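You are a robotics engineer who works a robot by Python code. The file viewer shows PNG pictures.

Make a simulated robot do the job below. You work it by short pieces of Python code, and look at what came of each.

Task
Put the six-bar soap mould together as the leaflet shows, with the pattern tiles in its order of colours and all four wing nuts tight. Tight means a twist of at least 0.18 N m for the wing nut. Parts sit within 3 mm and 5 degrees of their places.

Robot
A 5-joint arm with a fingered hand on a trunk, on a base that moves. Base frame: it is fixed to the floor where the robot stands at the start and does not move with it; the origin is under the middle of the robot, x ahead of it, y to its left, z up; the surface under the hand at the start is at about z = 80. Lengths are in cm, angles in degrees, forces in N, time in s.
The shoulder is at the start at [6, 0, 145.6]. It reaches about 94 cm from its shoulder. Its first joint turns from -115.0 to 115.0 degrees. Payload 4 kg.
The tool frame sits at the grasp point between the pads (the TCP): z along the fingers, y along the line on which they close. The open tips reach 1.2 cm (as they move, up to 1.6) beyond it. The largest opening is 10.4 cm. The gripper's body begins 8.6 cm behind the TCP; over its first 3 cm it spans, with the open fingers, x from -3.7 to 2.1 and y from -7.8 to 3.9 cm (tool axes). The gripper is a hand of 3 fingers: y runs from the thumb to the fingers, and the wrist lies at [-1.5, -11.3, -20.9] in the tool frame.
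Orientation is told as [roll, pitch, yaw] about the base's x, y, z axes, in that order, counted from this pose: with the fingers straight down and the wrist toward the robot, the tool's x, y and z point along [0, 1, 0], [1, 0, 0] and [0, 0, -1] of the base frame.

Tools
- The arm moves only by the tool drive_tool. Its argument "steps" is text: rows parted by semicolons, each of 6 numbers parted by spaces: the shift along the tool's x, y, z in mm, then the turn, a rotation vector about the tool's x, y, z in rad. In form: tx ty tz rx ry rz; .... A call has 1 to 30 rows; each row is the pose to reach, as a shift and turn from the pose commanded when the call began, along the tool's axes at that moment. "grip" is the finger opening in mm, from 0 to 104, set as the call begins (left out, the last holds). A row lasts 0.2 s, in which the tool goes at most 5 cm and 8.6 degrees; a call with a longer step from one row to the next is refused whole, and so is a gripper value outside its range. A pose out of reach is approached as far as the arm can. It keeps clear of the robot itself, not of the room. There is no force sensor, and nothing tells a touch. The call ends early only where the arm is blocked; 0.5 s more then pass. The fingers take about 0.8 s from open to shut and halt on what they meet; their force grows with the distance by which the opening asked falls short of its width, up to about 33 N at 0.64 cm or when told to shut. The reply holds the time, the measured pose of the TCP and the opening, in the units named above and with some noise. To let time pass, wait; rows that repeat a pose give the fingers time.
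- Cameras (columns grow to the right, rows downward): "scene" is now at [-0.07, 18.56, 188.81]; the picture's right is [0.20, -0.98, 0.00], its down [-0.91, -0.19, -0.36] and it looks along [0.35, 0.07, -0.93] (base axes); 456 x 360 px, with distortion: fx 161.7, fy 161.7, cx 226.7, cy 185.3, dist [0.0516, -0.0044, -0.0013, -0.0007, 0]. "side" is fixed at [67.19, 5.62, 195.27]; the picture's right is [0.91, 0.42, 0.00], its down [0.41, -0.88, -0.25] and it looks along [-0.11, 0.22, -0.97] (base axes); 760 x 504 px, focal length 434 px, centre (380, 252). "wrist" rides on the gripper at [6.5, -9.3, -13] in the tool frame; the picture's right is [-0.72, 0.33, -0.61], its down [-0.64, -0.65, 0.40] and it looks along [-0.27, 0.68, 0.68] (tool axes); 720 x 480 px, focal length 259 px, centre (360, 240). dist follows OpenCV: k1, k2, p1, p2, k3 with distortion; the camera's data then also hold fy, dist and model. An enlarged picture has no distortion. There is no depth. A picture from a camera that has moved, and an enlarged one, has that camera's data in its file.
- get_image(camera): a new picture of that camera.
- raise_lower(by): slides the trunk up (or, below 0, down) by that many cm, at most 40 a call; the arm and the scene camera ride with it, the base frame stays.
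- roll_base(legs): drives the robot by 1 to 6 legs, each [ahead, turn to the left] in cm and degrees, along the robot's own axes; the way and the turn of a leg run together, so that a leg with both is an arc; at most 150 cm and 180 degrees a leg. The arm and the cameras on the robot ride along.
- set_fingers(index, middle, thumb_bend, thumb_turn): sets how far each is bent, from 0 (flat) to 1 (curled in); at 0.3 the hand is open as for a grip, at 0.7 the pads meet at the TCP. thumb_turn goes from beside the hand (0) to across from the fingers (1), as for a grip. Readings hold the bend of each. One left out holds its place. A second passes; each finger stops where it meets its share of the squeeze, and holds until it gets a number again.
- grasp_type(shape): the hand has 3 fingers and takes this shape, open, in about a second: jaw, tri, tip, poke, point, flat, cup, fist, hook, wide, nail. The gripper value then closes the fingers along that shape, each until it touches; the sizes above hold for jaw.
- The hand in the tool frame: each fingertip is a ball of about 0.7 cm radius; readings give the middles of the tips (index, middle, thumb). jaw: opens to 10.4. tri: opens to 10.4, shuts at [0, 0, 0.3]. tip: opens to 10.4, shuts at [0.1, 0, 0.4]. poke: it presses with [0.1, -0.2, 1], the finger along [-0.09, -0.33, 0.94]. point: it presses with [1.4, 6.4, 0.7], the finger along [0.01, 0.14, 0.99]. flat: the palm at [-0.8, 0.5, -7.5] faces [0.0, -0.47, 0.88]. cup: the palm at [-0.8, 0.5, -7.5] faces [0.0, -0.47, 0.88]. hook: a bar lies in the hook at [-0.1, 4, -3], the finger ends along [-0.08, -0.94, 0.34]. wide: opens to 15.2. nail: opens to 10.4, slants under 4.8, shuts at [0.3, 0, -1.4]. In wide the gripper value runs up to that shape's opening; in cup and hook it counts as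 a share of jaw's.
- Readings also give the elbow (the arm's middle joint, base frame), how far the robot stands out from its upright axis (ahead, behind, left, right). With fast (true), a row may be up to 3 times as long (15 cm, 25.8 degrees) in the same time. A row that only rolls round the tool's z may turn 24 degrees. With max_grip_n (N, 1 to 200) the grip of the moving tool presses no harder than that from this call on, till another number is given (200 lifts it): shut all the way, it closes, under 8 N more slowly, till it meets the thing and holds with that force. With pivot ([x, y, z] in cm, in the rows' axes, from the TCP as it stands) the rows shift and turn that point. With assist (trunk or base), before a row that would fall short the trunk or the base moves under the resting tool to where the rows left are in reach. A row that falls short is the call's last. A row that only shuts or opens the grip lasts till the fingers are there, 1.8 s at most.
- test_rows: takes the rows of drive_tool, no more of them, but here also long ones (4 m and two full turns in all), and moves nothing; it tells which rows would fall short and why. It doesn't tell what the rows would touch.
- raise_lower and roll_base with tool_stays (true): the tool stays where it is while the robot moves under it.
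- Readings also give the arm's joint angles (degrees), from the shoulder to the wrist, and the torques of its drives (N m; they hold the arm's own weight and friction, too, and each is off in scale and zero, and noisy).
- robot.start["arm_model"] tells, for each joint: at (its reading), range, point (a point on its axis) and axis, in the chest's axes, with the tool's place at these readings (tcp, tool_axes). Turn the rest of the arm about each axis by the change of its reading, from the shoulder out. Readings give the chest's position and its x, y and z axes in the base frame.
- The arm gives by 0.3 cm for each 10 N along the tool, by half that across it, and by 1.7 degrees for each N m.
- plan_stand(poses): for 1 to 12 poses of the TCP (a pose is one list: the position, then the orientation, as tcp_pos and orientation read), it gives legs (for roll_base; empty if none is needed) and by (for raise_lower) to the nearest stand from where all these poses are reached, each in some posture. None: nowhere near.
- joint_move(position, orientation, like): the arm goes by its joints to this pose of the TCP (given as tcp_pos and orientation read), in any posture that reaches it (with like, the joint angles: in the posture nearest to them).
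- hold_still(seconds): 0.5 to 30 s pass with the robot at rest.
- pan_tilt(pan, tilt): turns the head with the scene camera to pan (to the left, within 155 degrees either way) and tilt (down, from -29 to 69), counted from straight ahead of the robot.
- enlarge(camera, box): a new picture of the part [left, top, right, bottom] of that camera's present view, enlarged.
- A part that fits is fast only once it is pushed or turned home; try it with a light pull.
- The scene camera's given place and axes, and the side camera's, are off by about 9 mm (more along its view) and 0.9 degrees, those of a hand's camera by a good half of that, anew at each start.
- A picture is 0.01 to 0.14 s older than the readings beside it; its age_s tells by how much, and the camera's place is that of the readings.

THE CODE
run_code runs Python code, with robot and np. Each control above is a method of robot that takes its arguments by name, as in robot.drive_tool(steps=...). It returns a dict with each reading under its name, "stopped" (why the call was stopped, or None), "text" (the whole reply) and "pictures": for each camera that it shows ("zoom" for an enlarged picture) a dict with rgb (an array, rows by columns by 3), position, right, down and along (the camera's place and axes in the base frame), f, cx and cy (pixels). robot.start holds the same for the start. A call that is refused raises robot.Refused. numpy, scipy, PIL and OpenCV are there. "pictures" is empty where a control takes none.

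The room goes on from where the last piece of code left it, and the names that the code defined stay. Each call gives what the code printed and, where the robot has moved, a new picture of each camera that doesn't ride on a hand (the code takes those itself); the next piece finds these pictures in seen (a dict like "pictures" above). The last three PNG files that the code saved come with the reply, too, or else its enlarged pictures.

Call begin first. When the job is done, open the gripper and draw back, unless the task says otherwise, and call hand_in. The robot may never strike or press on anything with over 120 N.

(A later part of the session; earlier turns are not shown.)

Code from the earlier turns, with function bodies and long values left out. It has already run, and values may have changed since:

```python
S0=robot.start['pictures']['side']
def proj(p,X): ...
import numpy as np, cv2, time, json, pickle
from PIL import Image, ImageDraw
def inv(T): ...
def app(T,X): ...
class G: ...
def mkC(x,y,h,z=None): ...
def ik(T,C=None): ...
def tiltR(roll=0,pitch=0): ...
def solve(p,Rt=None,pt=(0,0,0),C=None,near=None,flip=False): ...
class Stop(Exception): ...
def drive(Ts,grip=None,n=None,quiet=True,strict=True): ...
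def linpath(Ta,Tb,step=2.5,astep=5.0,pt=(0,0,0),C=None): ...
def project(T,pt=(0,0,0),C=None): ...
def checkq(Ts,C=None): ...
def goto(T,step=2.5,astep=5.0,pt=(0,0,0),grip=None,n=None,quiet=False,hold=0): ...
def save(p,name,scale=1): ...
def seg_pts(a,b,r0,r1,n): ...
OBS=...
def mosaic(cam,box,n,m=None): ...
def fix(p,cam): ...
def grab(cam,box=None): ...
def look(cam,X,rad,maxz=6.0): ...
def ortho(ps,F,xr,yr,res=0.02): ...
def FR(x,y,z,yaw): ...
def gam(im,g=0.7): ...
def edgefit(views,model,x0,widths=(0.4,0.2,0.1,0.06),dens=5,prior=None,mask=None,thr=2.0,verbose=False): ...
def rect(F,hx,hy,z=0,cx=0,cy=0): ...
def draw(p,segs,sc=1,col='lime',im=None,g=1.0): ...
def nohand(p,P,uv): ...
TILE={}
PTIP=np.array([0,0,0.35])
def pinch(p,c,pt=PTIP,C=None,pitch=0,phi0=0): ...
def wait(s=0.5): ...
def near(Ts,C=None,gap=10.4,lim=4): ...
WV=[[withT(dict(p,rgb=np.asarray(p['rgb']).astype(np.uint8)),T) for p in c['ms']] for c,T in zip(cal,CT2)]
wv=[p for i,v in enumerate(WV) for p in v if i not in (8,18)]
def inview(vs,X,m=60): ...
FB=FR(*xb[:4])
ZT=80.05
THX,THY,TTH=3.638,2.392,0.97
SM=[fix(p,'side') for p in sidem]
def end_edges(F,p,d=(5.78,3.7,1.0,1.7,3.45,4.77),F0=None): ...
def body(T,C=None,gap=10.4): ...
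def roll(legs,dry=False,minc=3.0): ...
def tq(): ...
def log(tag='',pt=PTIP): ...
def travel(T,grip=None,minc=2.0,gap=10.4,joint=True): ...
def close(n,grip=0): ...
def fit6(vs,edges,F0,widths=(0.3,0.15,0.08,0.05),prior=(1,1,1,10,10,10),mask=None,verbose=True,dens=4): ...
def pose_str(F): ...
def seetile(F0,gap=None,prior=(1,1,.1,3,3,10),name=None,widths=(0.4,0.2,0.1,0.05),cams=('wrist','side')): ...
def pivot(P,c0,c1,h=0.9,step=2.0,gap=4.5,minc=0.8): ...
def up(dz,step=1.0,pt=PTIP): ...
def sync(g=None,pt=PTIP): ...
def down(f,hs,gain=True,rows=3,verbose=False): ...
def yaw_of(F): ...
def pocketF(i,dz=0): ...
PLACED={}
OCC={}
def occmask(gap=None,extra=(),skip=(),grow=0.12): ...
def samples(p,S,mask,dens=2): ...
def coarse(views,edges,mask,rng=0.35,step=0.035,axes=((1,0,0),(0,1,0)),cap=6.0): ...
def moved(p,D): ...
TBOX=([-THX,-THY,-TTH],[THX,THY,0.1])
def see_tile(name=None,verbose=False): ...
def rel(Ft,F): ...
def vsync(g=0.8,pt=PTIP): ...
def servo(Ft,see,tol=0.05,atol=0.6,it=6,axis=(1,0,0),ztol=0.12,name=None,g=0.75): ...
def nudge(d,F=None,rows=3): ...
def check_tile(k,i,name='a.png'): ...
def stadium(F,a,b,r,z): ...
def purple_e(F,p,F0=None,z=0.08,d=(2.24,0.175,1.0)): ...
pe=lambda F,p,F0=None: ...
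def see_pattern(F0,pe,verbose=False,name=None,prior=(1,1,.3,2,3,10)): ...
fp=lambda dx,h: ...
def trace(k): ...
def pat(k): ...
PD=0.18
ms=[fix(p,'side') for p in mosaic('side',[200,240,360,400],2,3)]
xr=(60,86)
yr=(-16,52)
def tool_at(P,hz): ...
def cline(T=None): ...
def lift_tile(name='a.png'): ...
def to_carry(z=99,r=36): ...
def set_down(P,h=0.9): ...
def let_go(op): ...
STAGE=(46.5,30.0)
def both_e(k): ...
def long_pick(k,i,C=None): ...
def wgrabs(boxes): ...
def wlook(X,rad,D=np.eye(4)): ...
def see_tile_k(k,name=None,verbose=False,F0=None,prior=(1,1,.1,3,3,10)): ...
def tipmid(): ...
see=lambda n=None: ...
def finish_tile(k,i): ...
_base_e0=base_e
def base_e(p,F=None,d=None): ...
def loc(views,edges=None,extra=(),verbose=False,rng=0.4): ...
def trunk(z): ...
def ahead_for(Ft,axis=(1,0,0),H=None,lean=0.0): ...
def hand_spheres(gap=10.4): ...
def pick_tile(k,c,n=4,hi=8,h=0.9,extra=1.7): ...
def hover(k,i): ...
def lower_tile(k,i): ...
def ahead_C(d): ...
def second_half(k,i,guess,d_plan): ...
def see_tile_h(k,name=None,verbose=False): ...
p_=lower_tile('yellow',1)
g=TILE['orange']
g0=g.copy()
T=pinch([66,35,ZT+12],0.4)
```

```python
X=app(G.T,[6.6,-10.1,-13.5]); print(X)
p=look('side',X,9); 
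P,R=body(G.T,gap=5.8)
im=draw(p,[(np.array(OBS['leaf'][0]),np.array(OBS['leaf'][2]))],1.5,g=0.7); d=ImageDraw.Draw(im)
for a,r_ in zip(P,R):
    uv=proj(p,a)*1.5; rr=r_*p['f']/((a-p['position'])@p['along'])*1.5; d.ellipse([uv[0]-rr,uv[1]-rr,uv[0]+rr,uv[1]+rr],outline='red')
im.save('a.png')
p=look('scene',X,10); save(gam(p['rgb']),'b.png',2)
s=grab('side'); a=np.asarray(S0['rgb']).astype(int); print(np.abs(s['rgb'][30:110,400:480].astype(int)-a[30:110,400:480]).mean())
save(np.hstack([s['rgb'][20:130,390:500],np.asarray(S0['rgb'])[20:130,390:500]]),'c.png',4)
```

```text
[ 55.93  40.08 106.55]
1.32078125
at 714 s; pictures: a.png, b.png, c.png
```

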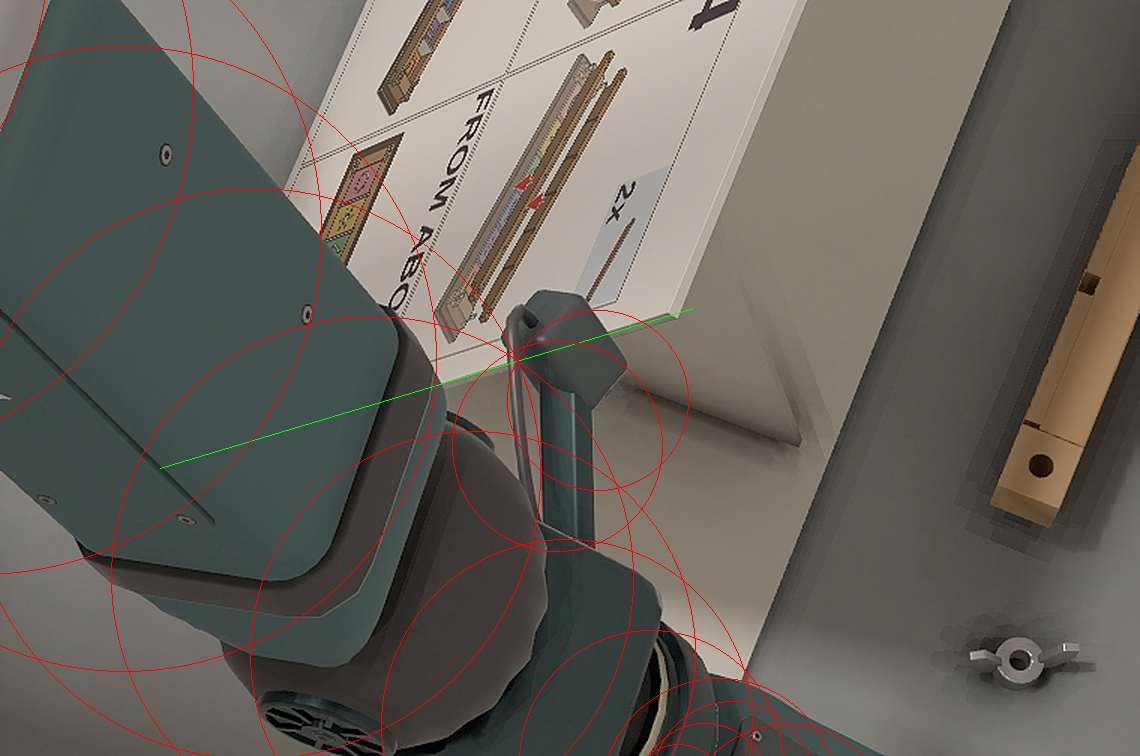

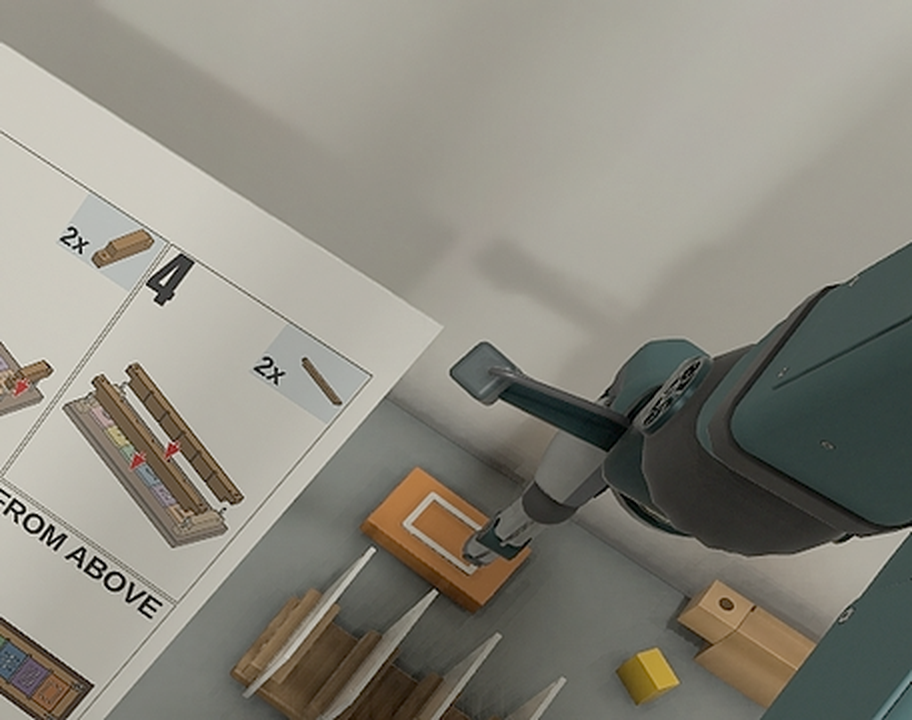

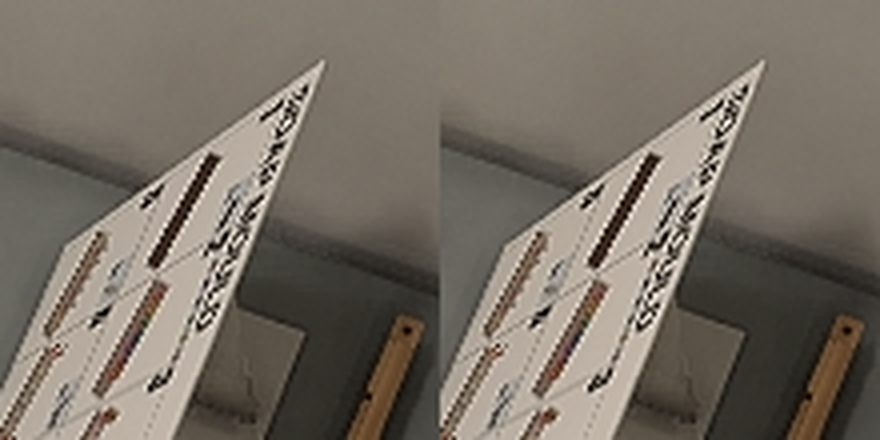

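```python
_hs2=hand_spheres
def hand_spheres(gap=10.4):
    P,R=_hs2(gap); keep=P[:,0]<4; P=P[keep]; R=R[keep]
    S=seg_pts([1.5,-10.3,-17],[7,-10.9,-14.3],1.0,1.0,4)+[(np.array([6.9,-10.8,-14.2]),1.9)]
    return np.vstack([P,[s[0] for s in S]]),np.r_[R,[s[1] for s in S]]
def via(Ts,gap,minc=0.5,step=2.0,ignore=('table',)):
    A=project(G.Tc,PTIP); path=[]
    for T in Ts: path+=linpath(A,T,step,4.0,pt=PTIP); A=T
    checkq(path); nr=near(path,gap=gap,lim=3); print('via',nr)
    if min([v for k,v in nr.items() if k not in ignore]+[9])<minc: raise Stop('via too tight')
    drive(path+[path[-1]])
g=TILE['orange']; c=g[3]-90
via([pinch([66,32,ZT+12],c),pinch([71.2,32,ZT+9],c),pinch([71.2,32.5,ZT+6],c),pinch([g[0],g[1],ZT+5],c)],5.8); sync()
f=lambda hh: pinch([g[0],g[1],ZT+hh],c)
down(f,[3,2,1.4]); down(f,[1.05,0.9],gain=False); log('at tile')
close(4); log('closed')
G.H=inv(G.T)@FR(g0[0],g0[1],ZT+TTH,g0[3]); G.H[1,3]=tipmid()
lift_tile()
```

```text
via {'leaf': 2.7, 'back': 1.0, 'rack': 2.1}
at tile pt [71.2  35.88 80.68] err [-0.11  0.04 -0.27] [ 0.1  -0.1  -0.02] gap 5.8 tq [ -1.69 -16.59  -4.02  -0.44   0.09] tips [ 0.01  3.56  0.37 -0.87 -0.35 -4.65  0.   -3.73  0.29]
closed pt [71.2  35.89 80.7 ] err [-0.11  0.05 -0.25] [ 0.1  -0.1  -0.02] gap 4.29 tq [ -1.14 -16.55  -3.65  -0.48   0.16] tips [-0.07  2.76  0.42 -0.83 -0.41 -5.44  0.08 -3.14  0.28]
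n 80 med 0.006 inl 0.91
lifted pos [71.17 35.69 82.94] rpy [-1.4 -1.4 90.8] gap 4.21
at 723 s; pictures: scene, side, a.png
```

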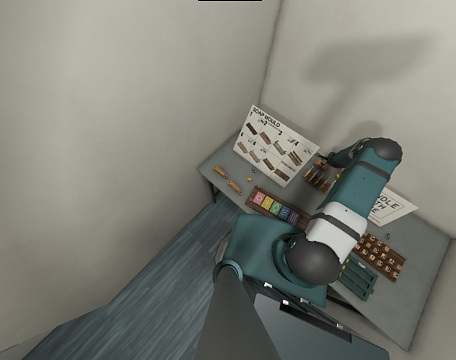

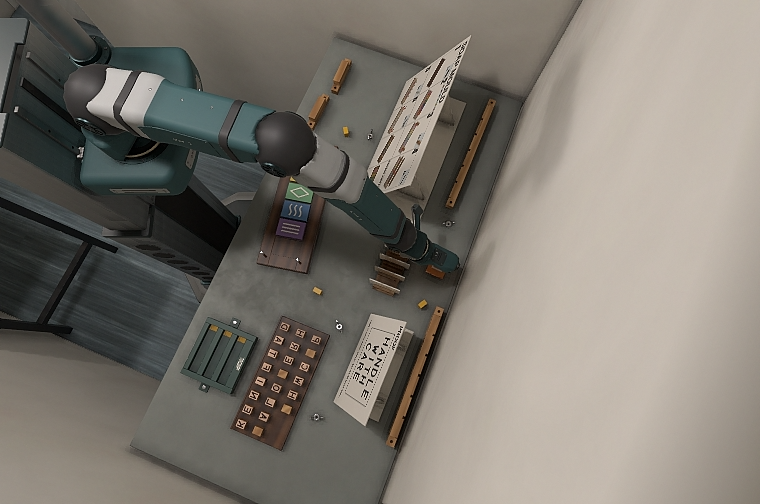

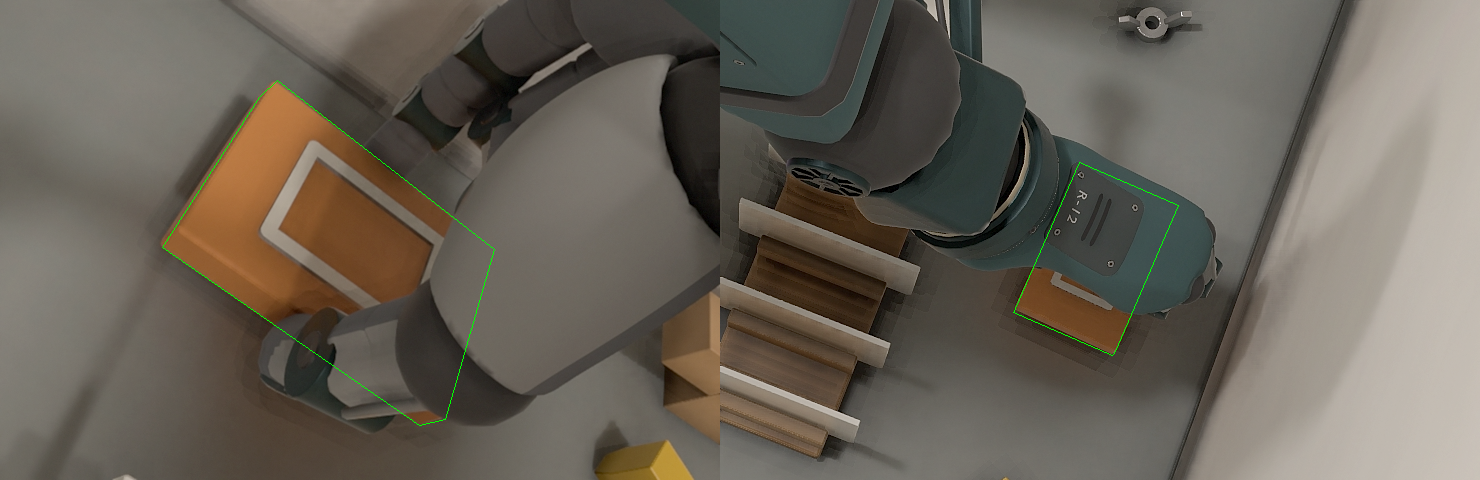

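```python
p=grab('wrist',[40,0,400,240]); save(gam(p['rgb']),'c.png',1.8); behind=p
via([tool_at([71.2,35.8],ZT+5),tool_at([71.2,32],ZT+6),tool_at([71.2,31],ZT+11),tool_at([52,29],ZT+12)],4.5)
to_carry(96,42); trunk(136)
roll([[-8,0],[0,68],[4,0]])
set_down(STAGE)
pivot(G.P,G.c,-42)
F=seetile(FR(*G.P,ZT+TTH,48),name='b.png',prior=(1,1,.1,2,2,10)); print(pose_str(F))
```

```text
via {'back': 1.4, 'rack': 2.5}
legs [[-8, 0], [0, 68], [4, 0]] base margins {'right': np.float64(23.5), 'left': np.float64(30.6), 'table': np.float64(9.6), 't2': np.float64(20.2), 'leg': np.float64(25.0)} q1 24 arm {}
base [-7.18 22.89 94.3 ]
tcp [  5.05  69.24 103.32] ori [ 5.3  0.  63.2] err [0. 0. 0.] [ 0.  0. -0.] gap 4.38 q [ 23.8  40.9 136.2 -34.4   8.7] cz 136.13
down pt [46.63 30.16 81.1 ] err [0.13 0.16 0.15] [-0.06 -0.02 -0.13] gap 4.26 tq [ -1.41 -15.41  -2.71  -0.48   0.09] tips [-0.07  2.76  0.42 -0.84 -0.34 -5.46 -0.09 -3.01  0.22]
phi 37.9 {} pt [46.47 30.16 81.08] err [-0.03  0.16  0.13] [0.16 0.26 0.  ] gap 4.22 tq [ -1.73 -13.82  -1.24  -0.56  -0.02] tips [-0.07  2.76  0.42 -0.84 -0.34 -5.46 -0.06 -3.14  0.29]
n 78 med 0.0056 inl 0.86
pos [46.38 30.25 81.05] rpy [-3.   0.4 46.4]
at 753 s; pictures: scene, side, c.png, b.png
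```

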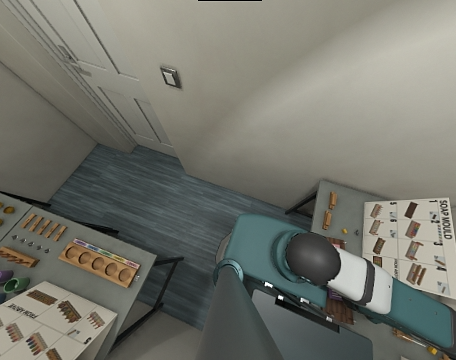

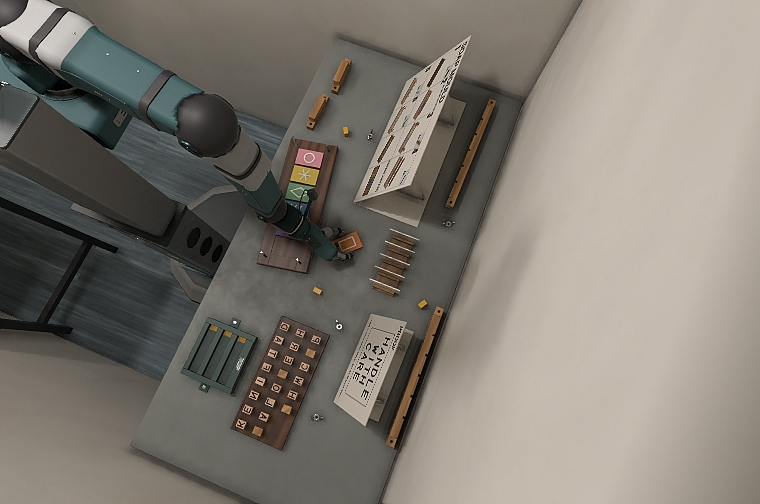

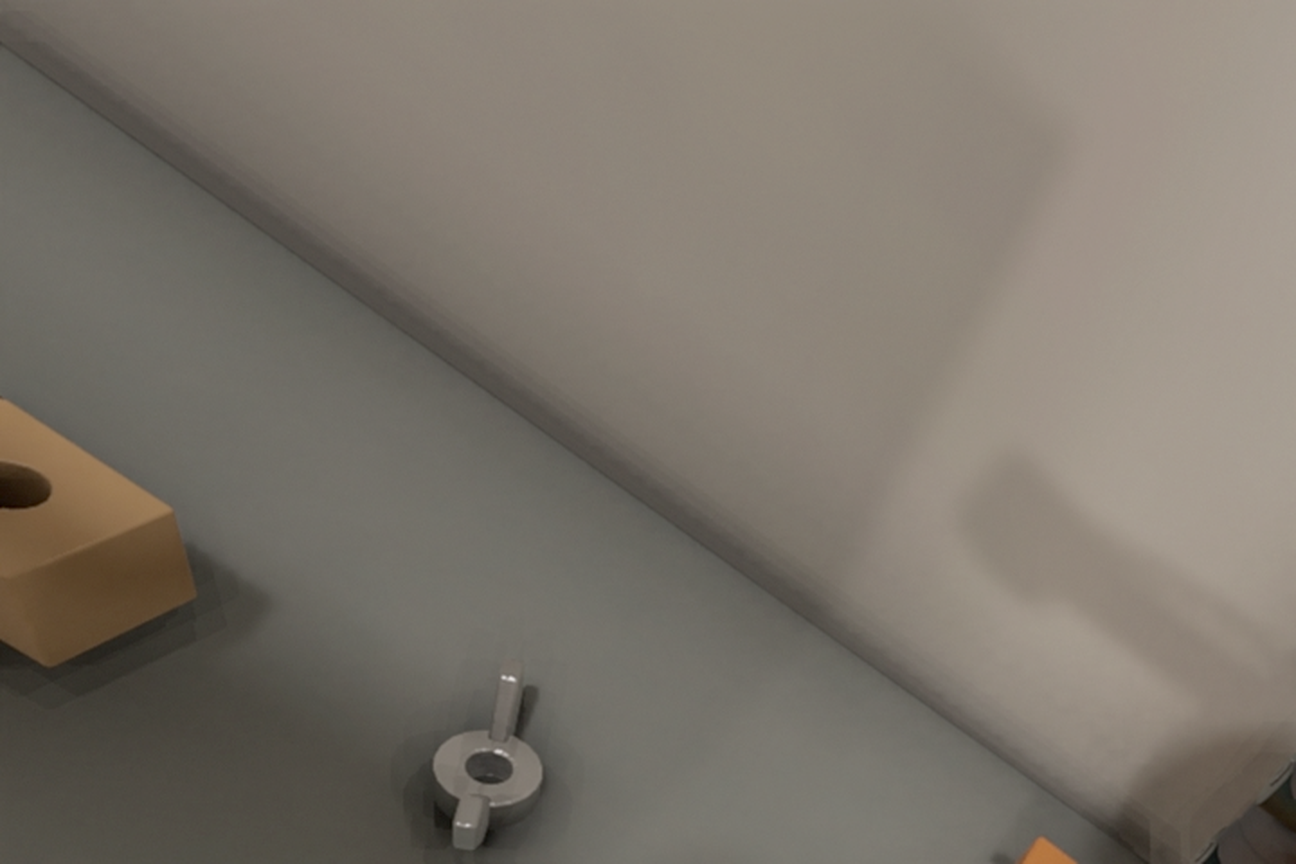

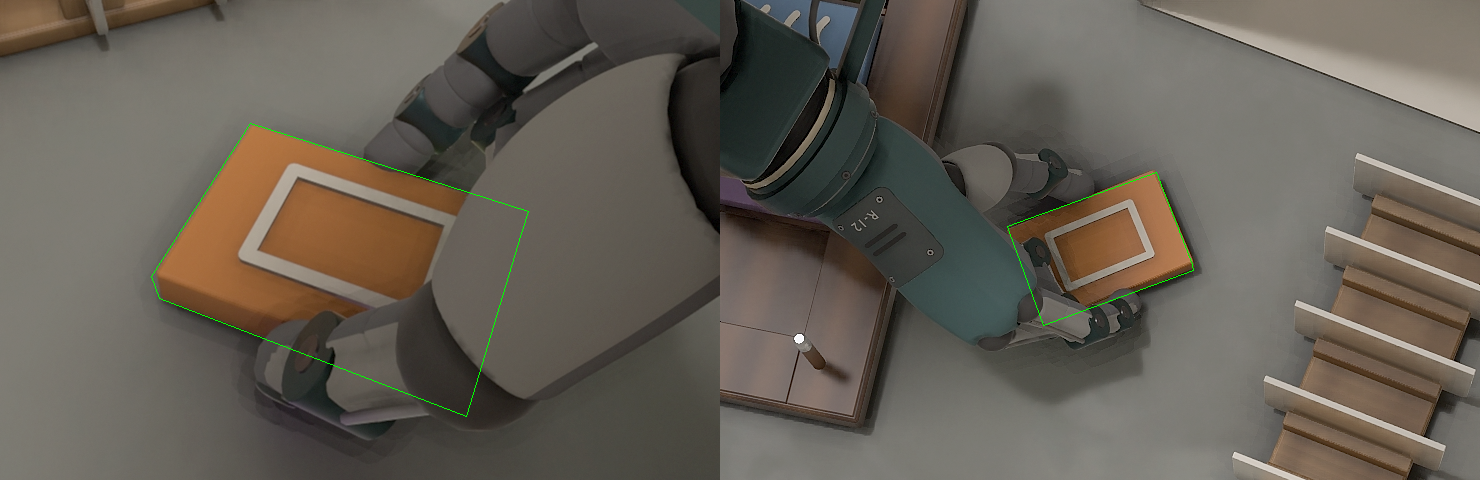

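```python
ok=second_half('orange',5,[46.38,30.25,46.4],7)
```

```text
n 69 med 0.0137 inl 0.58
orange [46.39 30.37 81.02 48.45]
legs [[-20, 0]] base margins {'right': np.float64(7.7), 'left': np.float64(30.4), 'table': np.float64(9.4), 't2': np.float64(19.1), 'leg': np.float64(11.1)} q1 92 arm {}
base [-5.75  2.42 94.  ]
tcp [33.45 11.97 99.01] ori [0.1 0.1 2.3] err [0. 0. 0.] [ 0.  0. -0.] gap 6.85 q [ 91.5  48.7 136.8 -42.5  -0.1] cz 136.06
phi -20.8 {'table': 0.1}
at tile pt [46.52 30.48 80.94] err [ 0.13  0.11 -0.01] [-0.01  0.14 -0.05] gap 9.37 tq [ -1.43 -15.22  -2.4   -0.53   0.15] tips [-0.02  5.17  0.4  -0.89 -0.44 -4.82  0.04 -5.24  0.33]
closed pt [46.54 30.49 80.95] err [0.15 0.12 0.  ] [-0.01  0.14 -0.05] gap 6.68 tq [ -1.5  -14.97  -3.01  -0.44   0.08] tips [-0.01  3.79  0.4  -0.95 -0.28 -5.4   0.12 -4.56  0.33]
phi -4.6 {} pt [46.24 30.34 80.9 ] err [-0.15 -0.03 -0.05] [-0.02 -0.12 -0.28] gap 6.67 tq [ -1.3  -14.37  -2.75  -0.46   0.13] tips [-0.01  3.79  0.4  -0.89 -0.33 -5.48 -0.04 -4.61  0.3 ]
n 72 med 0.0069 inl 0.86
on table pos [46.07 30.22 80.94] rpy [ 0.1 -0.  27.6]
closed pt [46.03 30.25 80.86] err [-0.04  0.03 -0.14] [ 0.08  0.16 -0.08] gap 6.65 tq [ -1.46 -15.63  -2.4   -0.54   0.12] tips [-0.03  4.25  0.35 -0.87 -0.38 -5.39  0.04 -4.25  0.3 ]
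n 78 med 0.006 inl 0.96
n 93 med 0.0103 inl 0.95
lifted pos [46.15 30.2  83.04] rpy [ 0.5 -0.6 27.2]
H pos [-0.09  0.05  0.32] rpy [-175.     0.6   90.4]
ahead 7.336167851908927
legs [[7.3, 0.0]] base margins {'right': np.float64(7.2), 'left': np.float64(43.6), 'table': np.float64(9.6), 't2': np.float64(19.0), 'leg': np.float64(10.7)} q1 73 arm {}
base [-6.2  10.25 93.8 ]
tcp [30.66 31.21 97.43] ori [-4.8 -0.1 27.1] err [0. 0. 0.] [0. 0. 0.] gap 6.84 q [ 73.   51.8 134.6 -43.7  -7.9] cz 136.11
lean -0.11206249515489886 {'base': -0.0, 'tiles': 0.4}
  off [-0.11  0.08  0.31] [0.78 0.49 0.98]
  off [0.08 0.02 0.  ] [ 1.54  0.26 -0.18]
  off [-0.02 -0.02  0.04] [1.57 0.02 0.66]
  off [ 0.13 -0.09  0.02] [1.78 0.19 0.  ]
  off [0.02 0.   0.09] [ 1.93  0.27 -0.06]
True pos [-0.09  0.03  0.24] rpy [-173.9   -0.2   88.9]
at 793 s; pictures: scene, side, b.png, a.png
```

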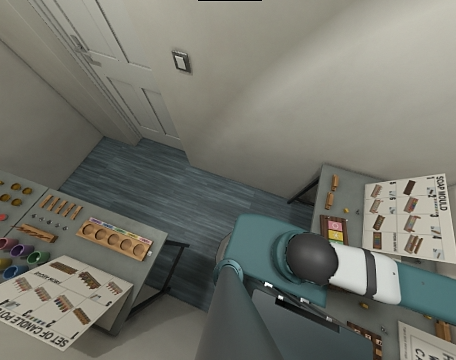

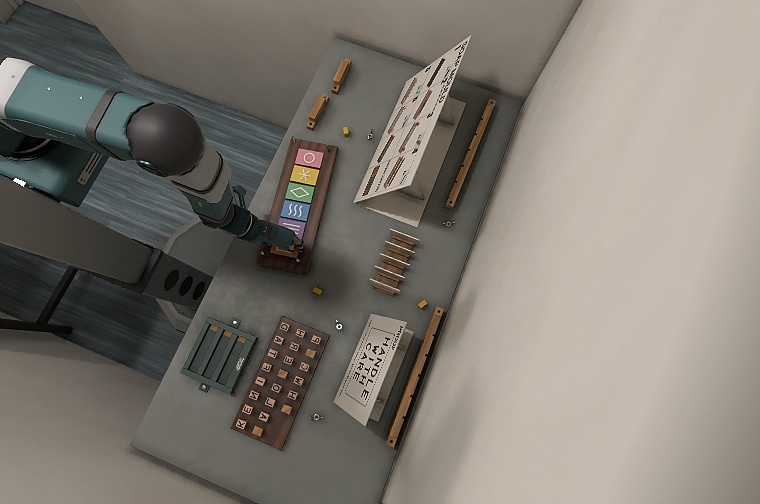

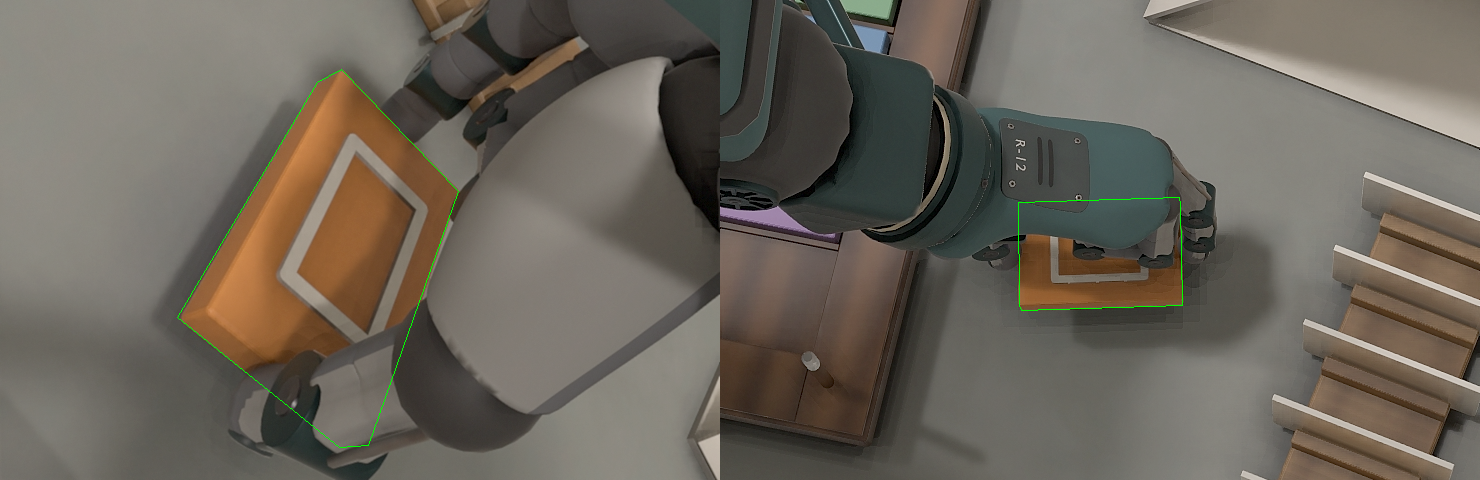

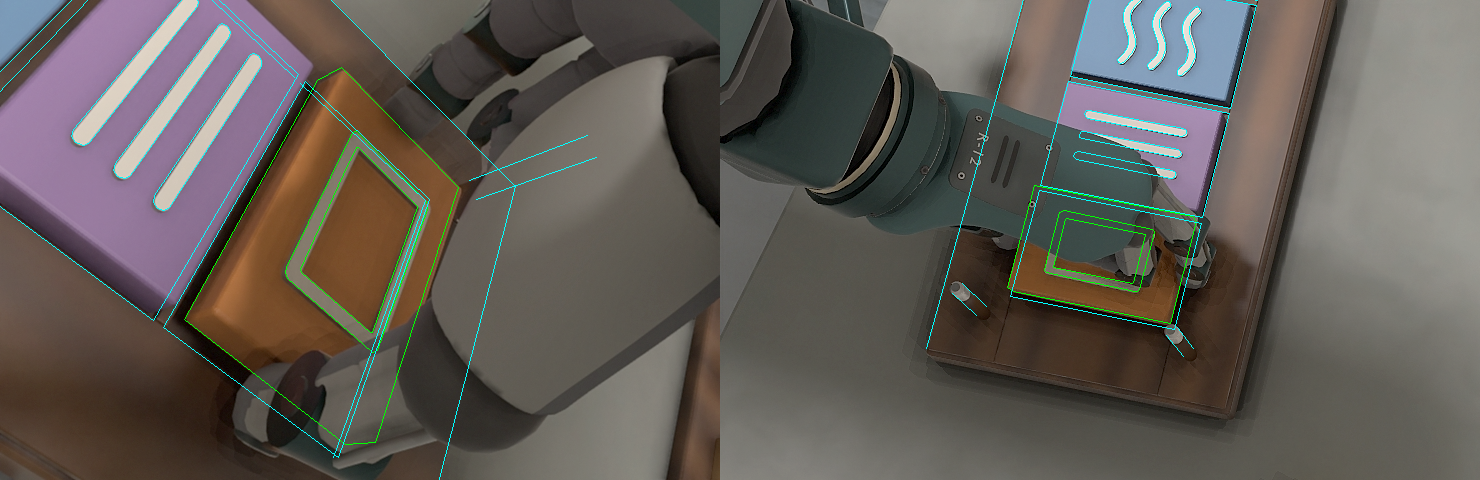

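```python
p_=lower_tile('orange',5)
if p_[2]<0.22 and np.abs(p_[:2]).max()<0.13: finish_tile('orange',5)
ORDER=['pink','yellow','green','blue','purple','orange']
views=[]
for P,ro,pi in [([30,18,95],0,0),([24,30,95],10,20),([36,30,96],20,10),([40,16,92],0,-10)]:
    T=solve(P,tiltR(ro,pi)); travel(T,grip=100); wait()
    vs=wgrabs([[0,0,300,200],[0,140,300,340],[0,280,300,480],[200,0,500,200],[150,140,450,340],[150,280,450,480]])
    D=loc(vs,edges=_base_e0); views+=[moved(p,D) for p in vs]
travel(solve([45,10,98]))
ms=[fix(p,'side') for p in mosaic('side',[250,135,345,275],1,2)]
xr=(-8,8); yr=(-20,20); save(gam(ortho(ms,FB@FR(0,0,0.8,0),xr,yr,0.025)),'c.png')
```

```text
0 [0.01 0.03 0.61] [ 1.92  0.33 -0.52] dtq [0.35 0.13 0.2  0.   0.01]
1 [0.04 0.02 0.37] [ 1.83  0.28 -0.51] dtq [ 0.05  0.09 -0.05 -0.01  0.05]
2 [-0.05  0.    0.33] [ 1.69  0.2  -0.31] dtq [-0.23  0.79 -0.1  -0.05  0.05]
3 [-0.05  0.02  0.26] [ 1.48  0.13 -0.63] dtq [-0.35  0.57  0.04  0.01  0.05]
4 [-0.02 -0.04  0.25] [ 1.7   0.06 -0.54] dtq [ 0.64  0.43  0.08  0.23 -0.05]
5 [-0.01 -0.04  0.24] [ 1.74 -0.04 -0.53] dtq [ 0.16  1.4  -0.21  0.43  0.03]
Traceback (most recent call last):
  File "code79", line 6, in <module>
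    T=solve(P,tiltR(ro,pi)); travel(T,grip=100); wait()
                             ~~~~~~^^^^^^^^^^^^
Stop: travel too tight {'base': 1.9, 'studFR': 0.9, 'tiles': 1.8}
at 797 s; pictures: scene, side, b.png
```

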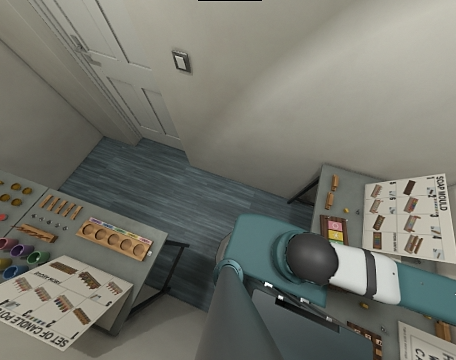

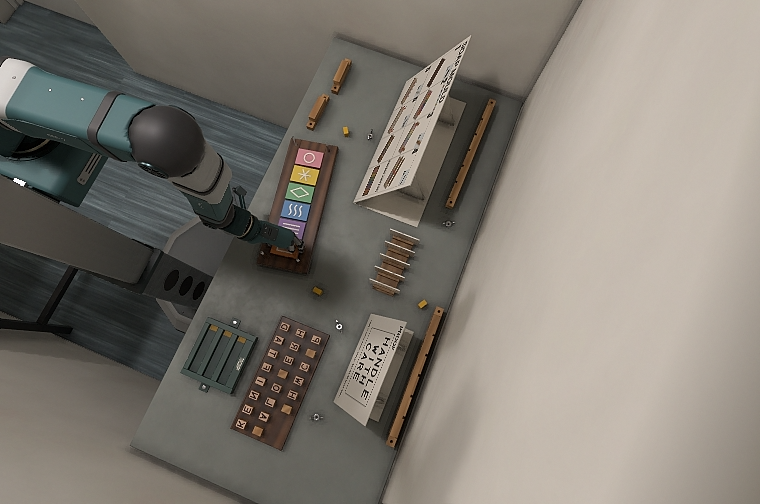

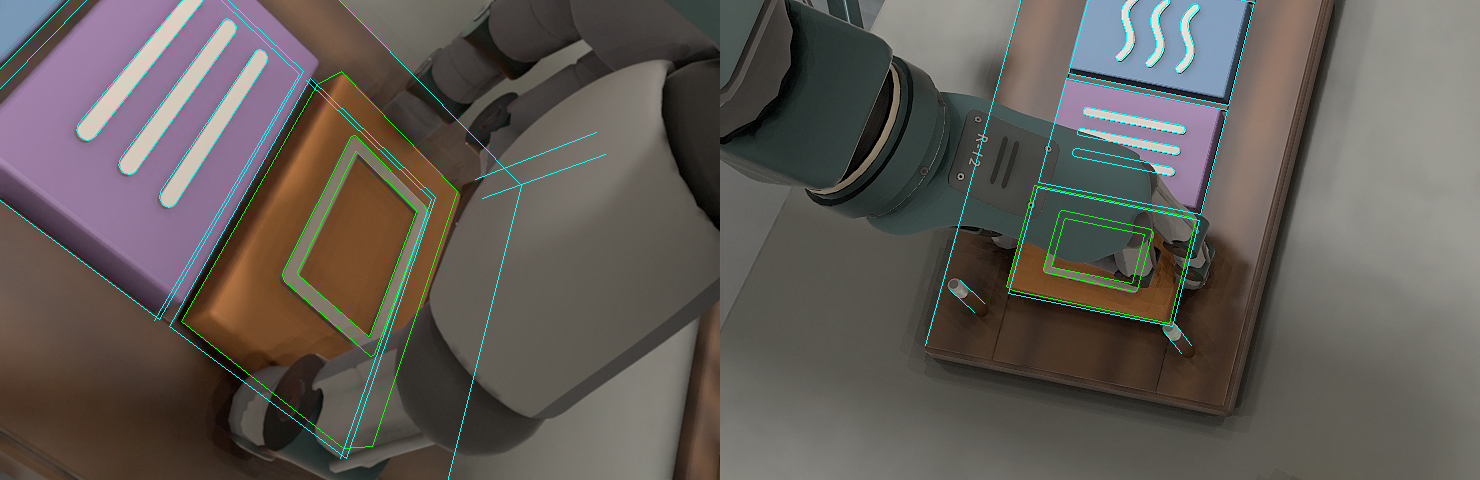

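```python
nudge([0,0.02,0.15]); log()
F=see_tile_h('orange'); print(*rel(pocketF(5),F))
finish_tile('orange',5);
```

```text
pt [32.17 22.08 82.86] err [-0.07 -0.05  0.09] [-0.01 -0.04 -0.1 ] gap 6.7 tq [ -1.4  -10.04   0.31   0.12  -0.03] tips [ 0.07  4.19  0.39 -0.85 -0.49 -5.44 -0.01 -4.13  0.32]
[-0.02 -0.04  0.24] [ 1.86 -0.08 -0.51]
open pt [32.16 21.89 82.77] err [-0.08 -0.24  0.  ] [-0.03  0.05 -0.1 ] gap 8.62 tq [ -1.06 -10.74  -0.35  -0.12   0.04] tips [ 0.05  4.88  0.5  -0.89 -0.45 -4.94  0.17 -4.89  0.32]
orange seat [ 0.12 -0.04  0.04] [ 0.6  -1.55  0.68]
at 803 s; pictures: scene, side, a.png
```

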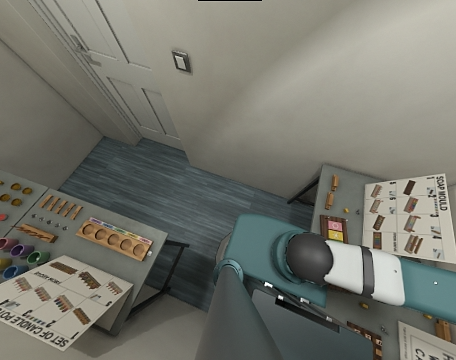

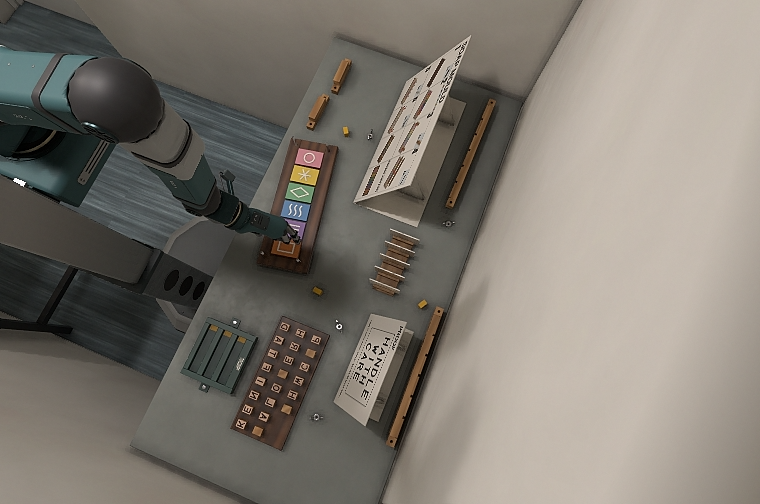

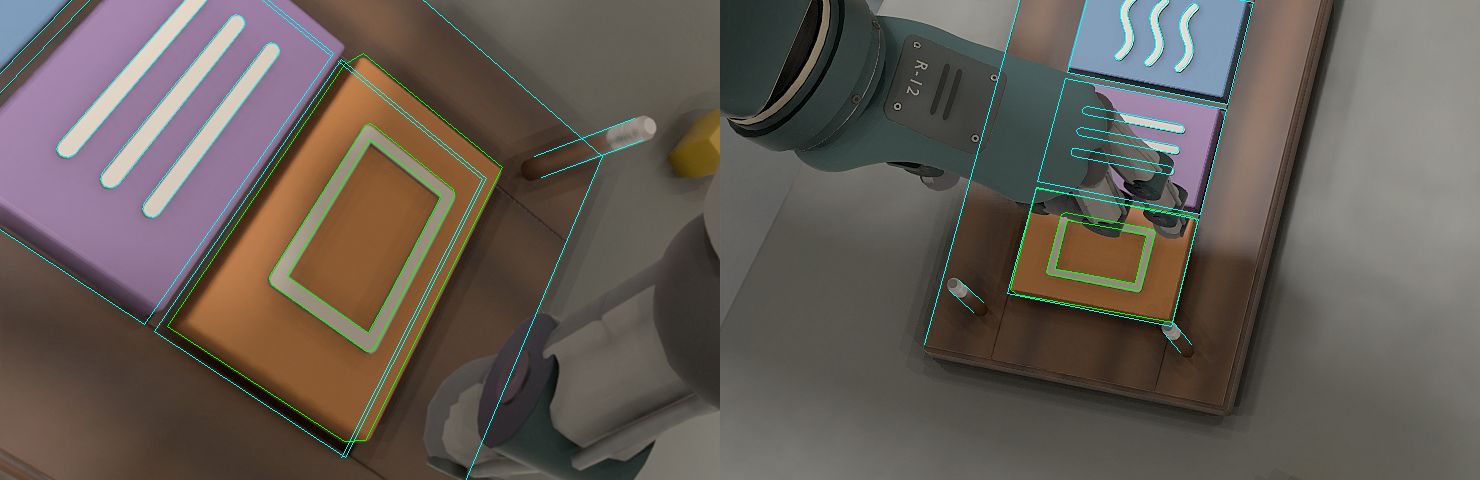

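```python
views=[]
up(3,1.5)
for P,ro,pi in [([30,18,95],0,0),([24,32,96],10,20),([38,32,97],25,10),([42,17,92],0,-10),([38,8,90],-15,0)]:
    T=solve(P,tiltR(ro,pi)); travel(T,grip=100); wait()
    vs=wgrabs([[0,0,300,200],[0,140,300,340],[0,280,300,480],[200,0,500,200],[150,140,450,340],[150,280,450,480]])
    D=loc(vs,edges=_base_e0); views+=[moved(p,D) for p in vs]
    for p in views[-6:]: p['T']=G.T.copy()
ms=[fix(p,'side') for p in mosaic('side',[250,135,345,275],1,2)]
xr=(-8,8); yr=(-20,20); save(gam(ortho(ms,FB@FR(0,0,0.8,0),xr,yr,0.025)),'c.png')
save(gam(grab('wrist',[0,0,420,280])['rgb']),'b.png',2)
def pm(p,X,uv): return nohand(p,X,uv)
for i,k in enumerate(ORDER):
    F0=pocketF(i); vs=inview(views,F0[:3,3],-20)+inview(ms,F0[:3,3],-20)
    pe=pat(k); F=fit6(vs,lambda F,p,F0=None: pe(F,p),PLACED[k],widths=(0.12,0.08,0.05),prior=(1,1,1,10,10,2),mask=pm,verbose=False)
    F2=fit6(vs,lambda F,p,F0=None: rect(F,THX-.03,THY-.03),F,widths=(0.1,0.06,0.05),prior=(1,1,1,10,10,10),mask=pm,verbose=False)
    print(k,len(vs),*rel(F0,F),'|',*rel(F0,F2))
```

```text
pink 4 [ 0.    0.04 -0.03] [-0.36 -0.23 -0.27] | [ 0.01 -0.01  0.06] [ 1.68 -0.85 -0.22]
yellow 5 [-0.   -0.01 -0.  ] [ 1.44 -0.95 -1.6 ] | [ 0.03 -0.04  0.08] [ 1.55  0.81 -1.12]
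green 5 [-0.09 -0.02 -0.05] [ 1.89 -0.75 -0.02] | [-0.07 -0.04 -0.06] [ 1.6  -0.97 -0.28]
blue 4 [ 0.   -0.07  0.  ] [ 0.32 -0.7  -0.46] | [ 0.01 -0.06 -0.05] [ 1.33 -0.97 -0.28]
purple 5 [-0.   -0.09  0.05] [-0.21  0.12 -0.04] | [ 0.02 -0.06 -0.02] [ 0.02 -1.15 -0.04]
orange 8 [ 0.11 -0.04  0.04] [ 0.29 -0.38  0.47] | [ 0.1  -0.05  0.02] [ 0.16 -1.03  0.33]
at 815 s; pictures: scene, side, c.png, b.png
```

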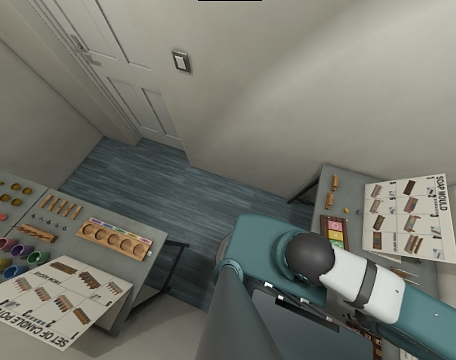

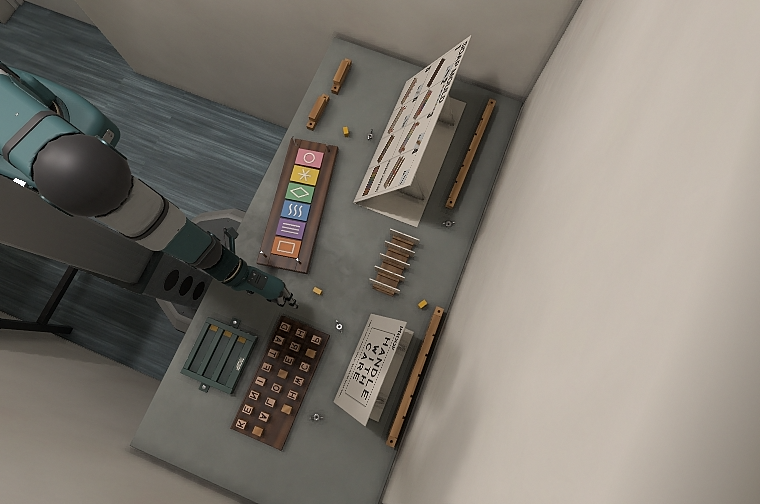

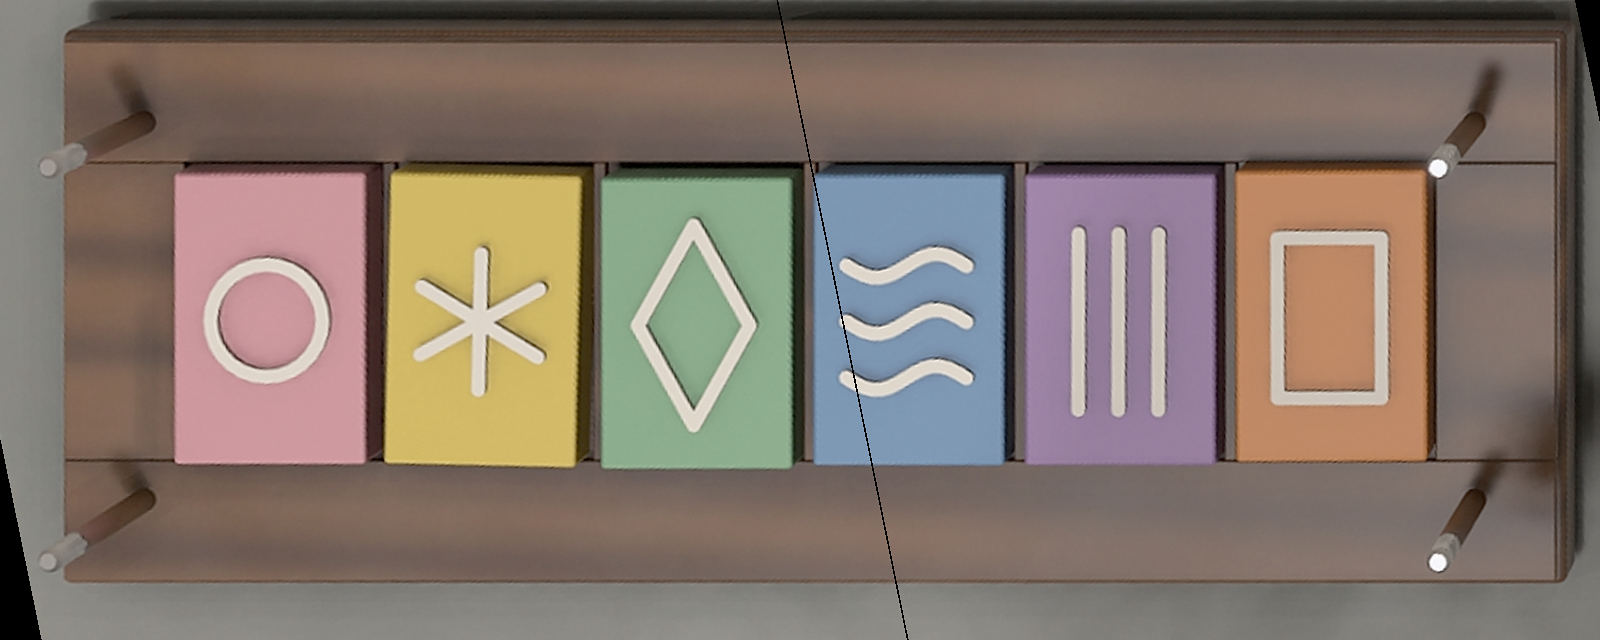

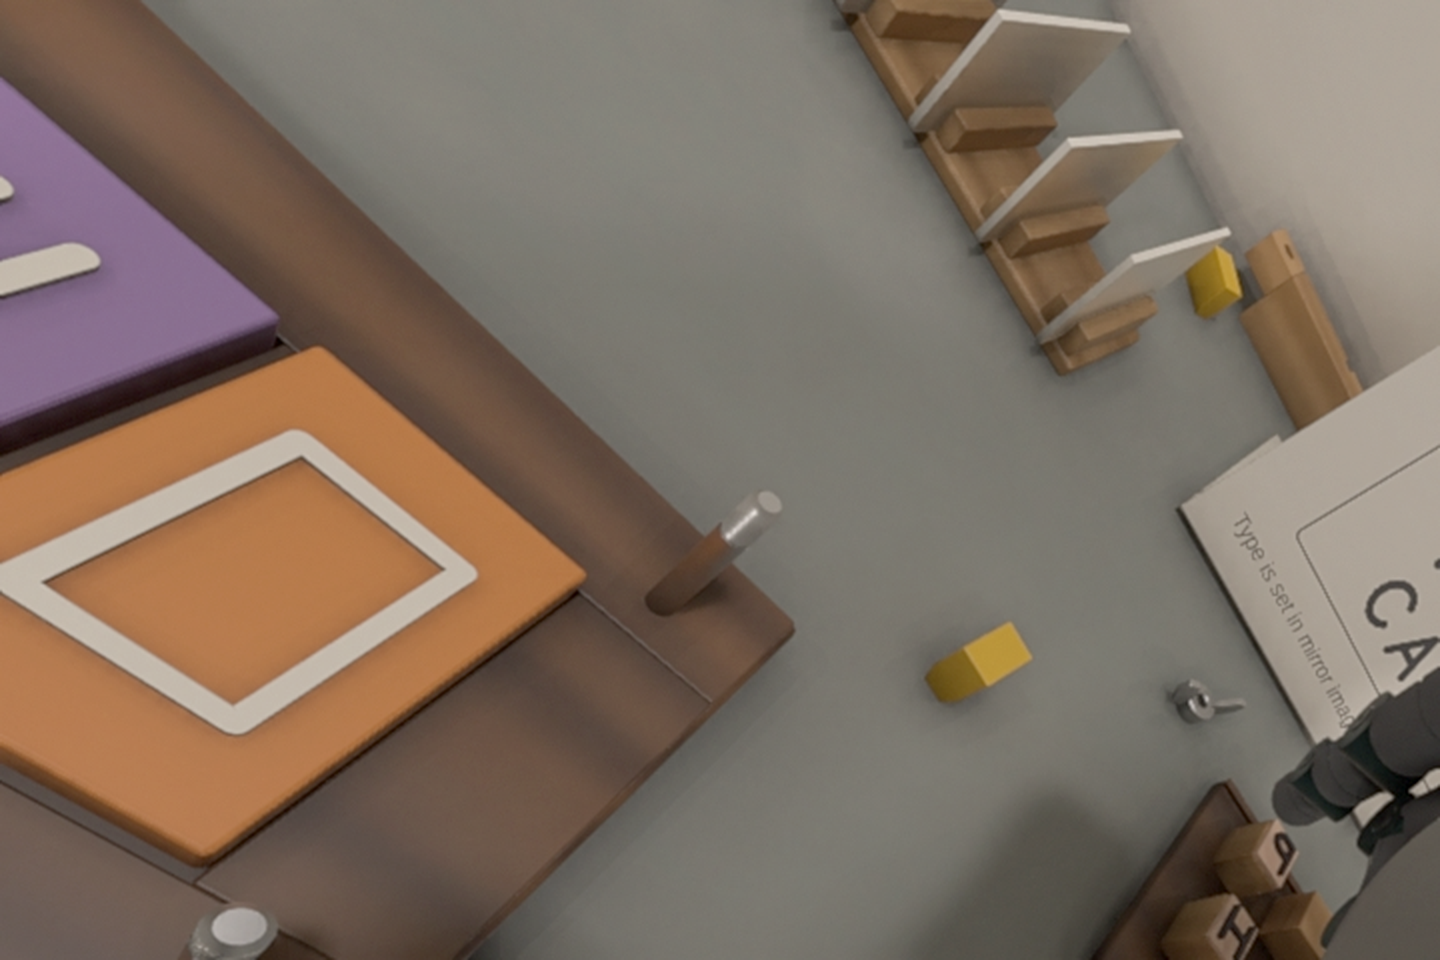

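```python
for i,k in enumerate(ORDER):
    F=PLACED[k]; D=inv(FB)@F; PLACED[k]=FB@FR(D[0,3],D[1,3],-PD+TTH+0.01,yaw_of(D)); OCC[k]=(PLACED[k],*TBOX)
EDIM=(5.74,3.7,0.98,1.8,3.6,4.745)
vs_all=SM+wv
END={}
for k,(x,y,a) in dict(A=(21.7,76.5,94.3),B=(20.95,62.5,91.7)).items():
    ps=look('side',[x,y,82],7); F0=FR(x,y,ZT,a)
    d=coarse([ps],lambda p:end_edges(F0,p,EDIM),None,rng=1.2,step=0.06,cap=12); x+=d[0]; y+=d[1]; F0=FR(x,y,ZT,a)
    vs=[ps]+inview(wv,[x,y,82],100)
    xx=edgefit(vs,lambda x,p:end_edges(FR(x[0],x[1],ZT,x[2]),p,x[3:9],F0),[x,y,a,*EDIM],widths=(0.2,0.12,0.08,0.05),dens=3,mask=nohand,verbose=True)
    print(k,np.round(xx,3).tolist()); END[k]=xx
ims=[]
for k in 'AB':
    x=END[k]; F=FR(x[0],x[1],ZT,x[2]); 
    for p in (look('side',[x[0],x[1],82],7),inview(WV[14]+WV[1]+WV[0],[x[0],x[1],82],-20)[0]):
        ims.append(np.array(draw(p,end_edges(F,p,x[3:9])))[:480,:720])
save(np.vstack([np.hstack(ims[:2]),np.hstack(ims[2:])]),'a.png')
```

```text
n 815 med 0.0076 inl 0.99
A [21.476, 76.502, 94.79, 5.785, 3.719, 0.987, 1.727, 3.524, 4.733]
n 939 med 0.007 inl 0.97
B [20.664, 62.66, 92.132, 5.784, 3.717, 0.991, 1.721, 3.522, 4.738]
at 815 s; pictures: a.png
```

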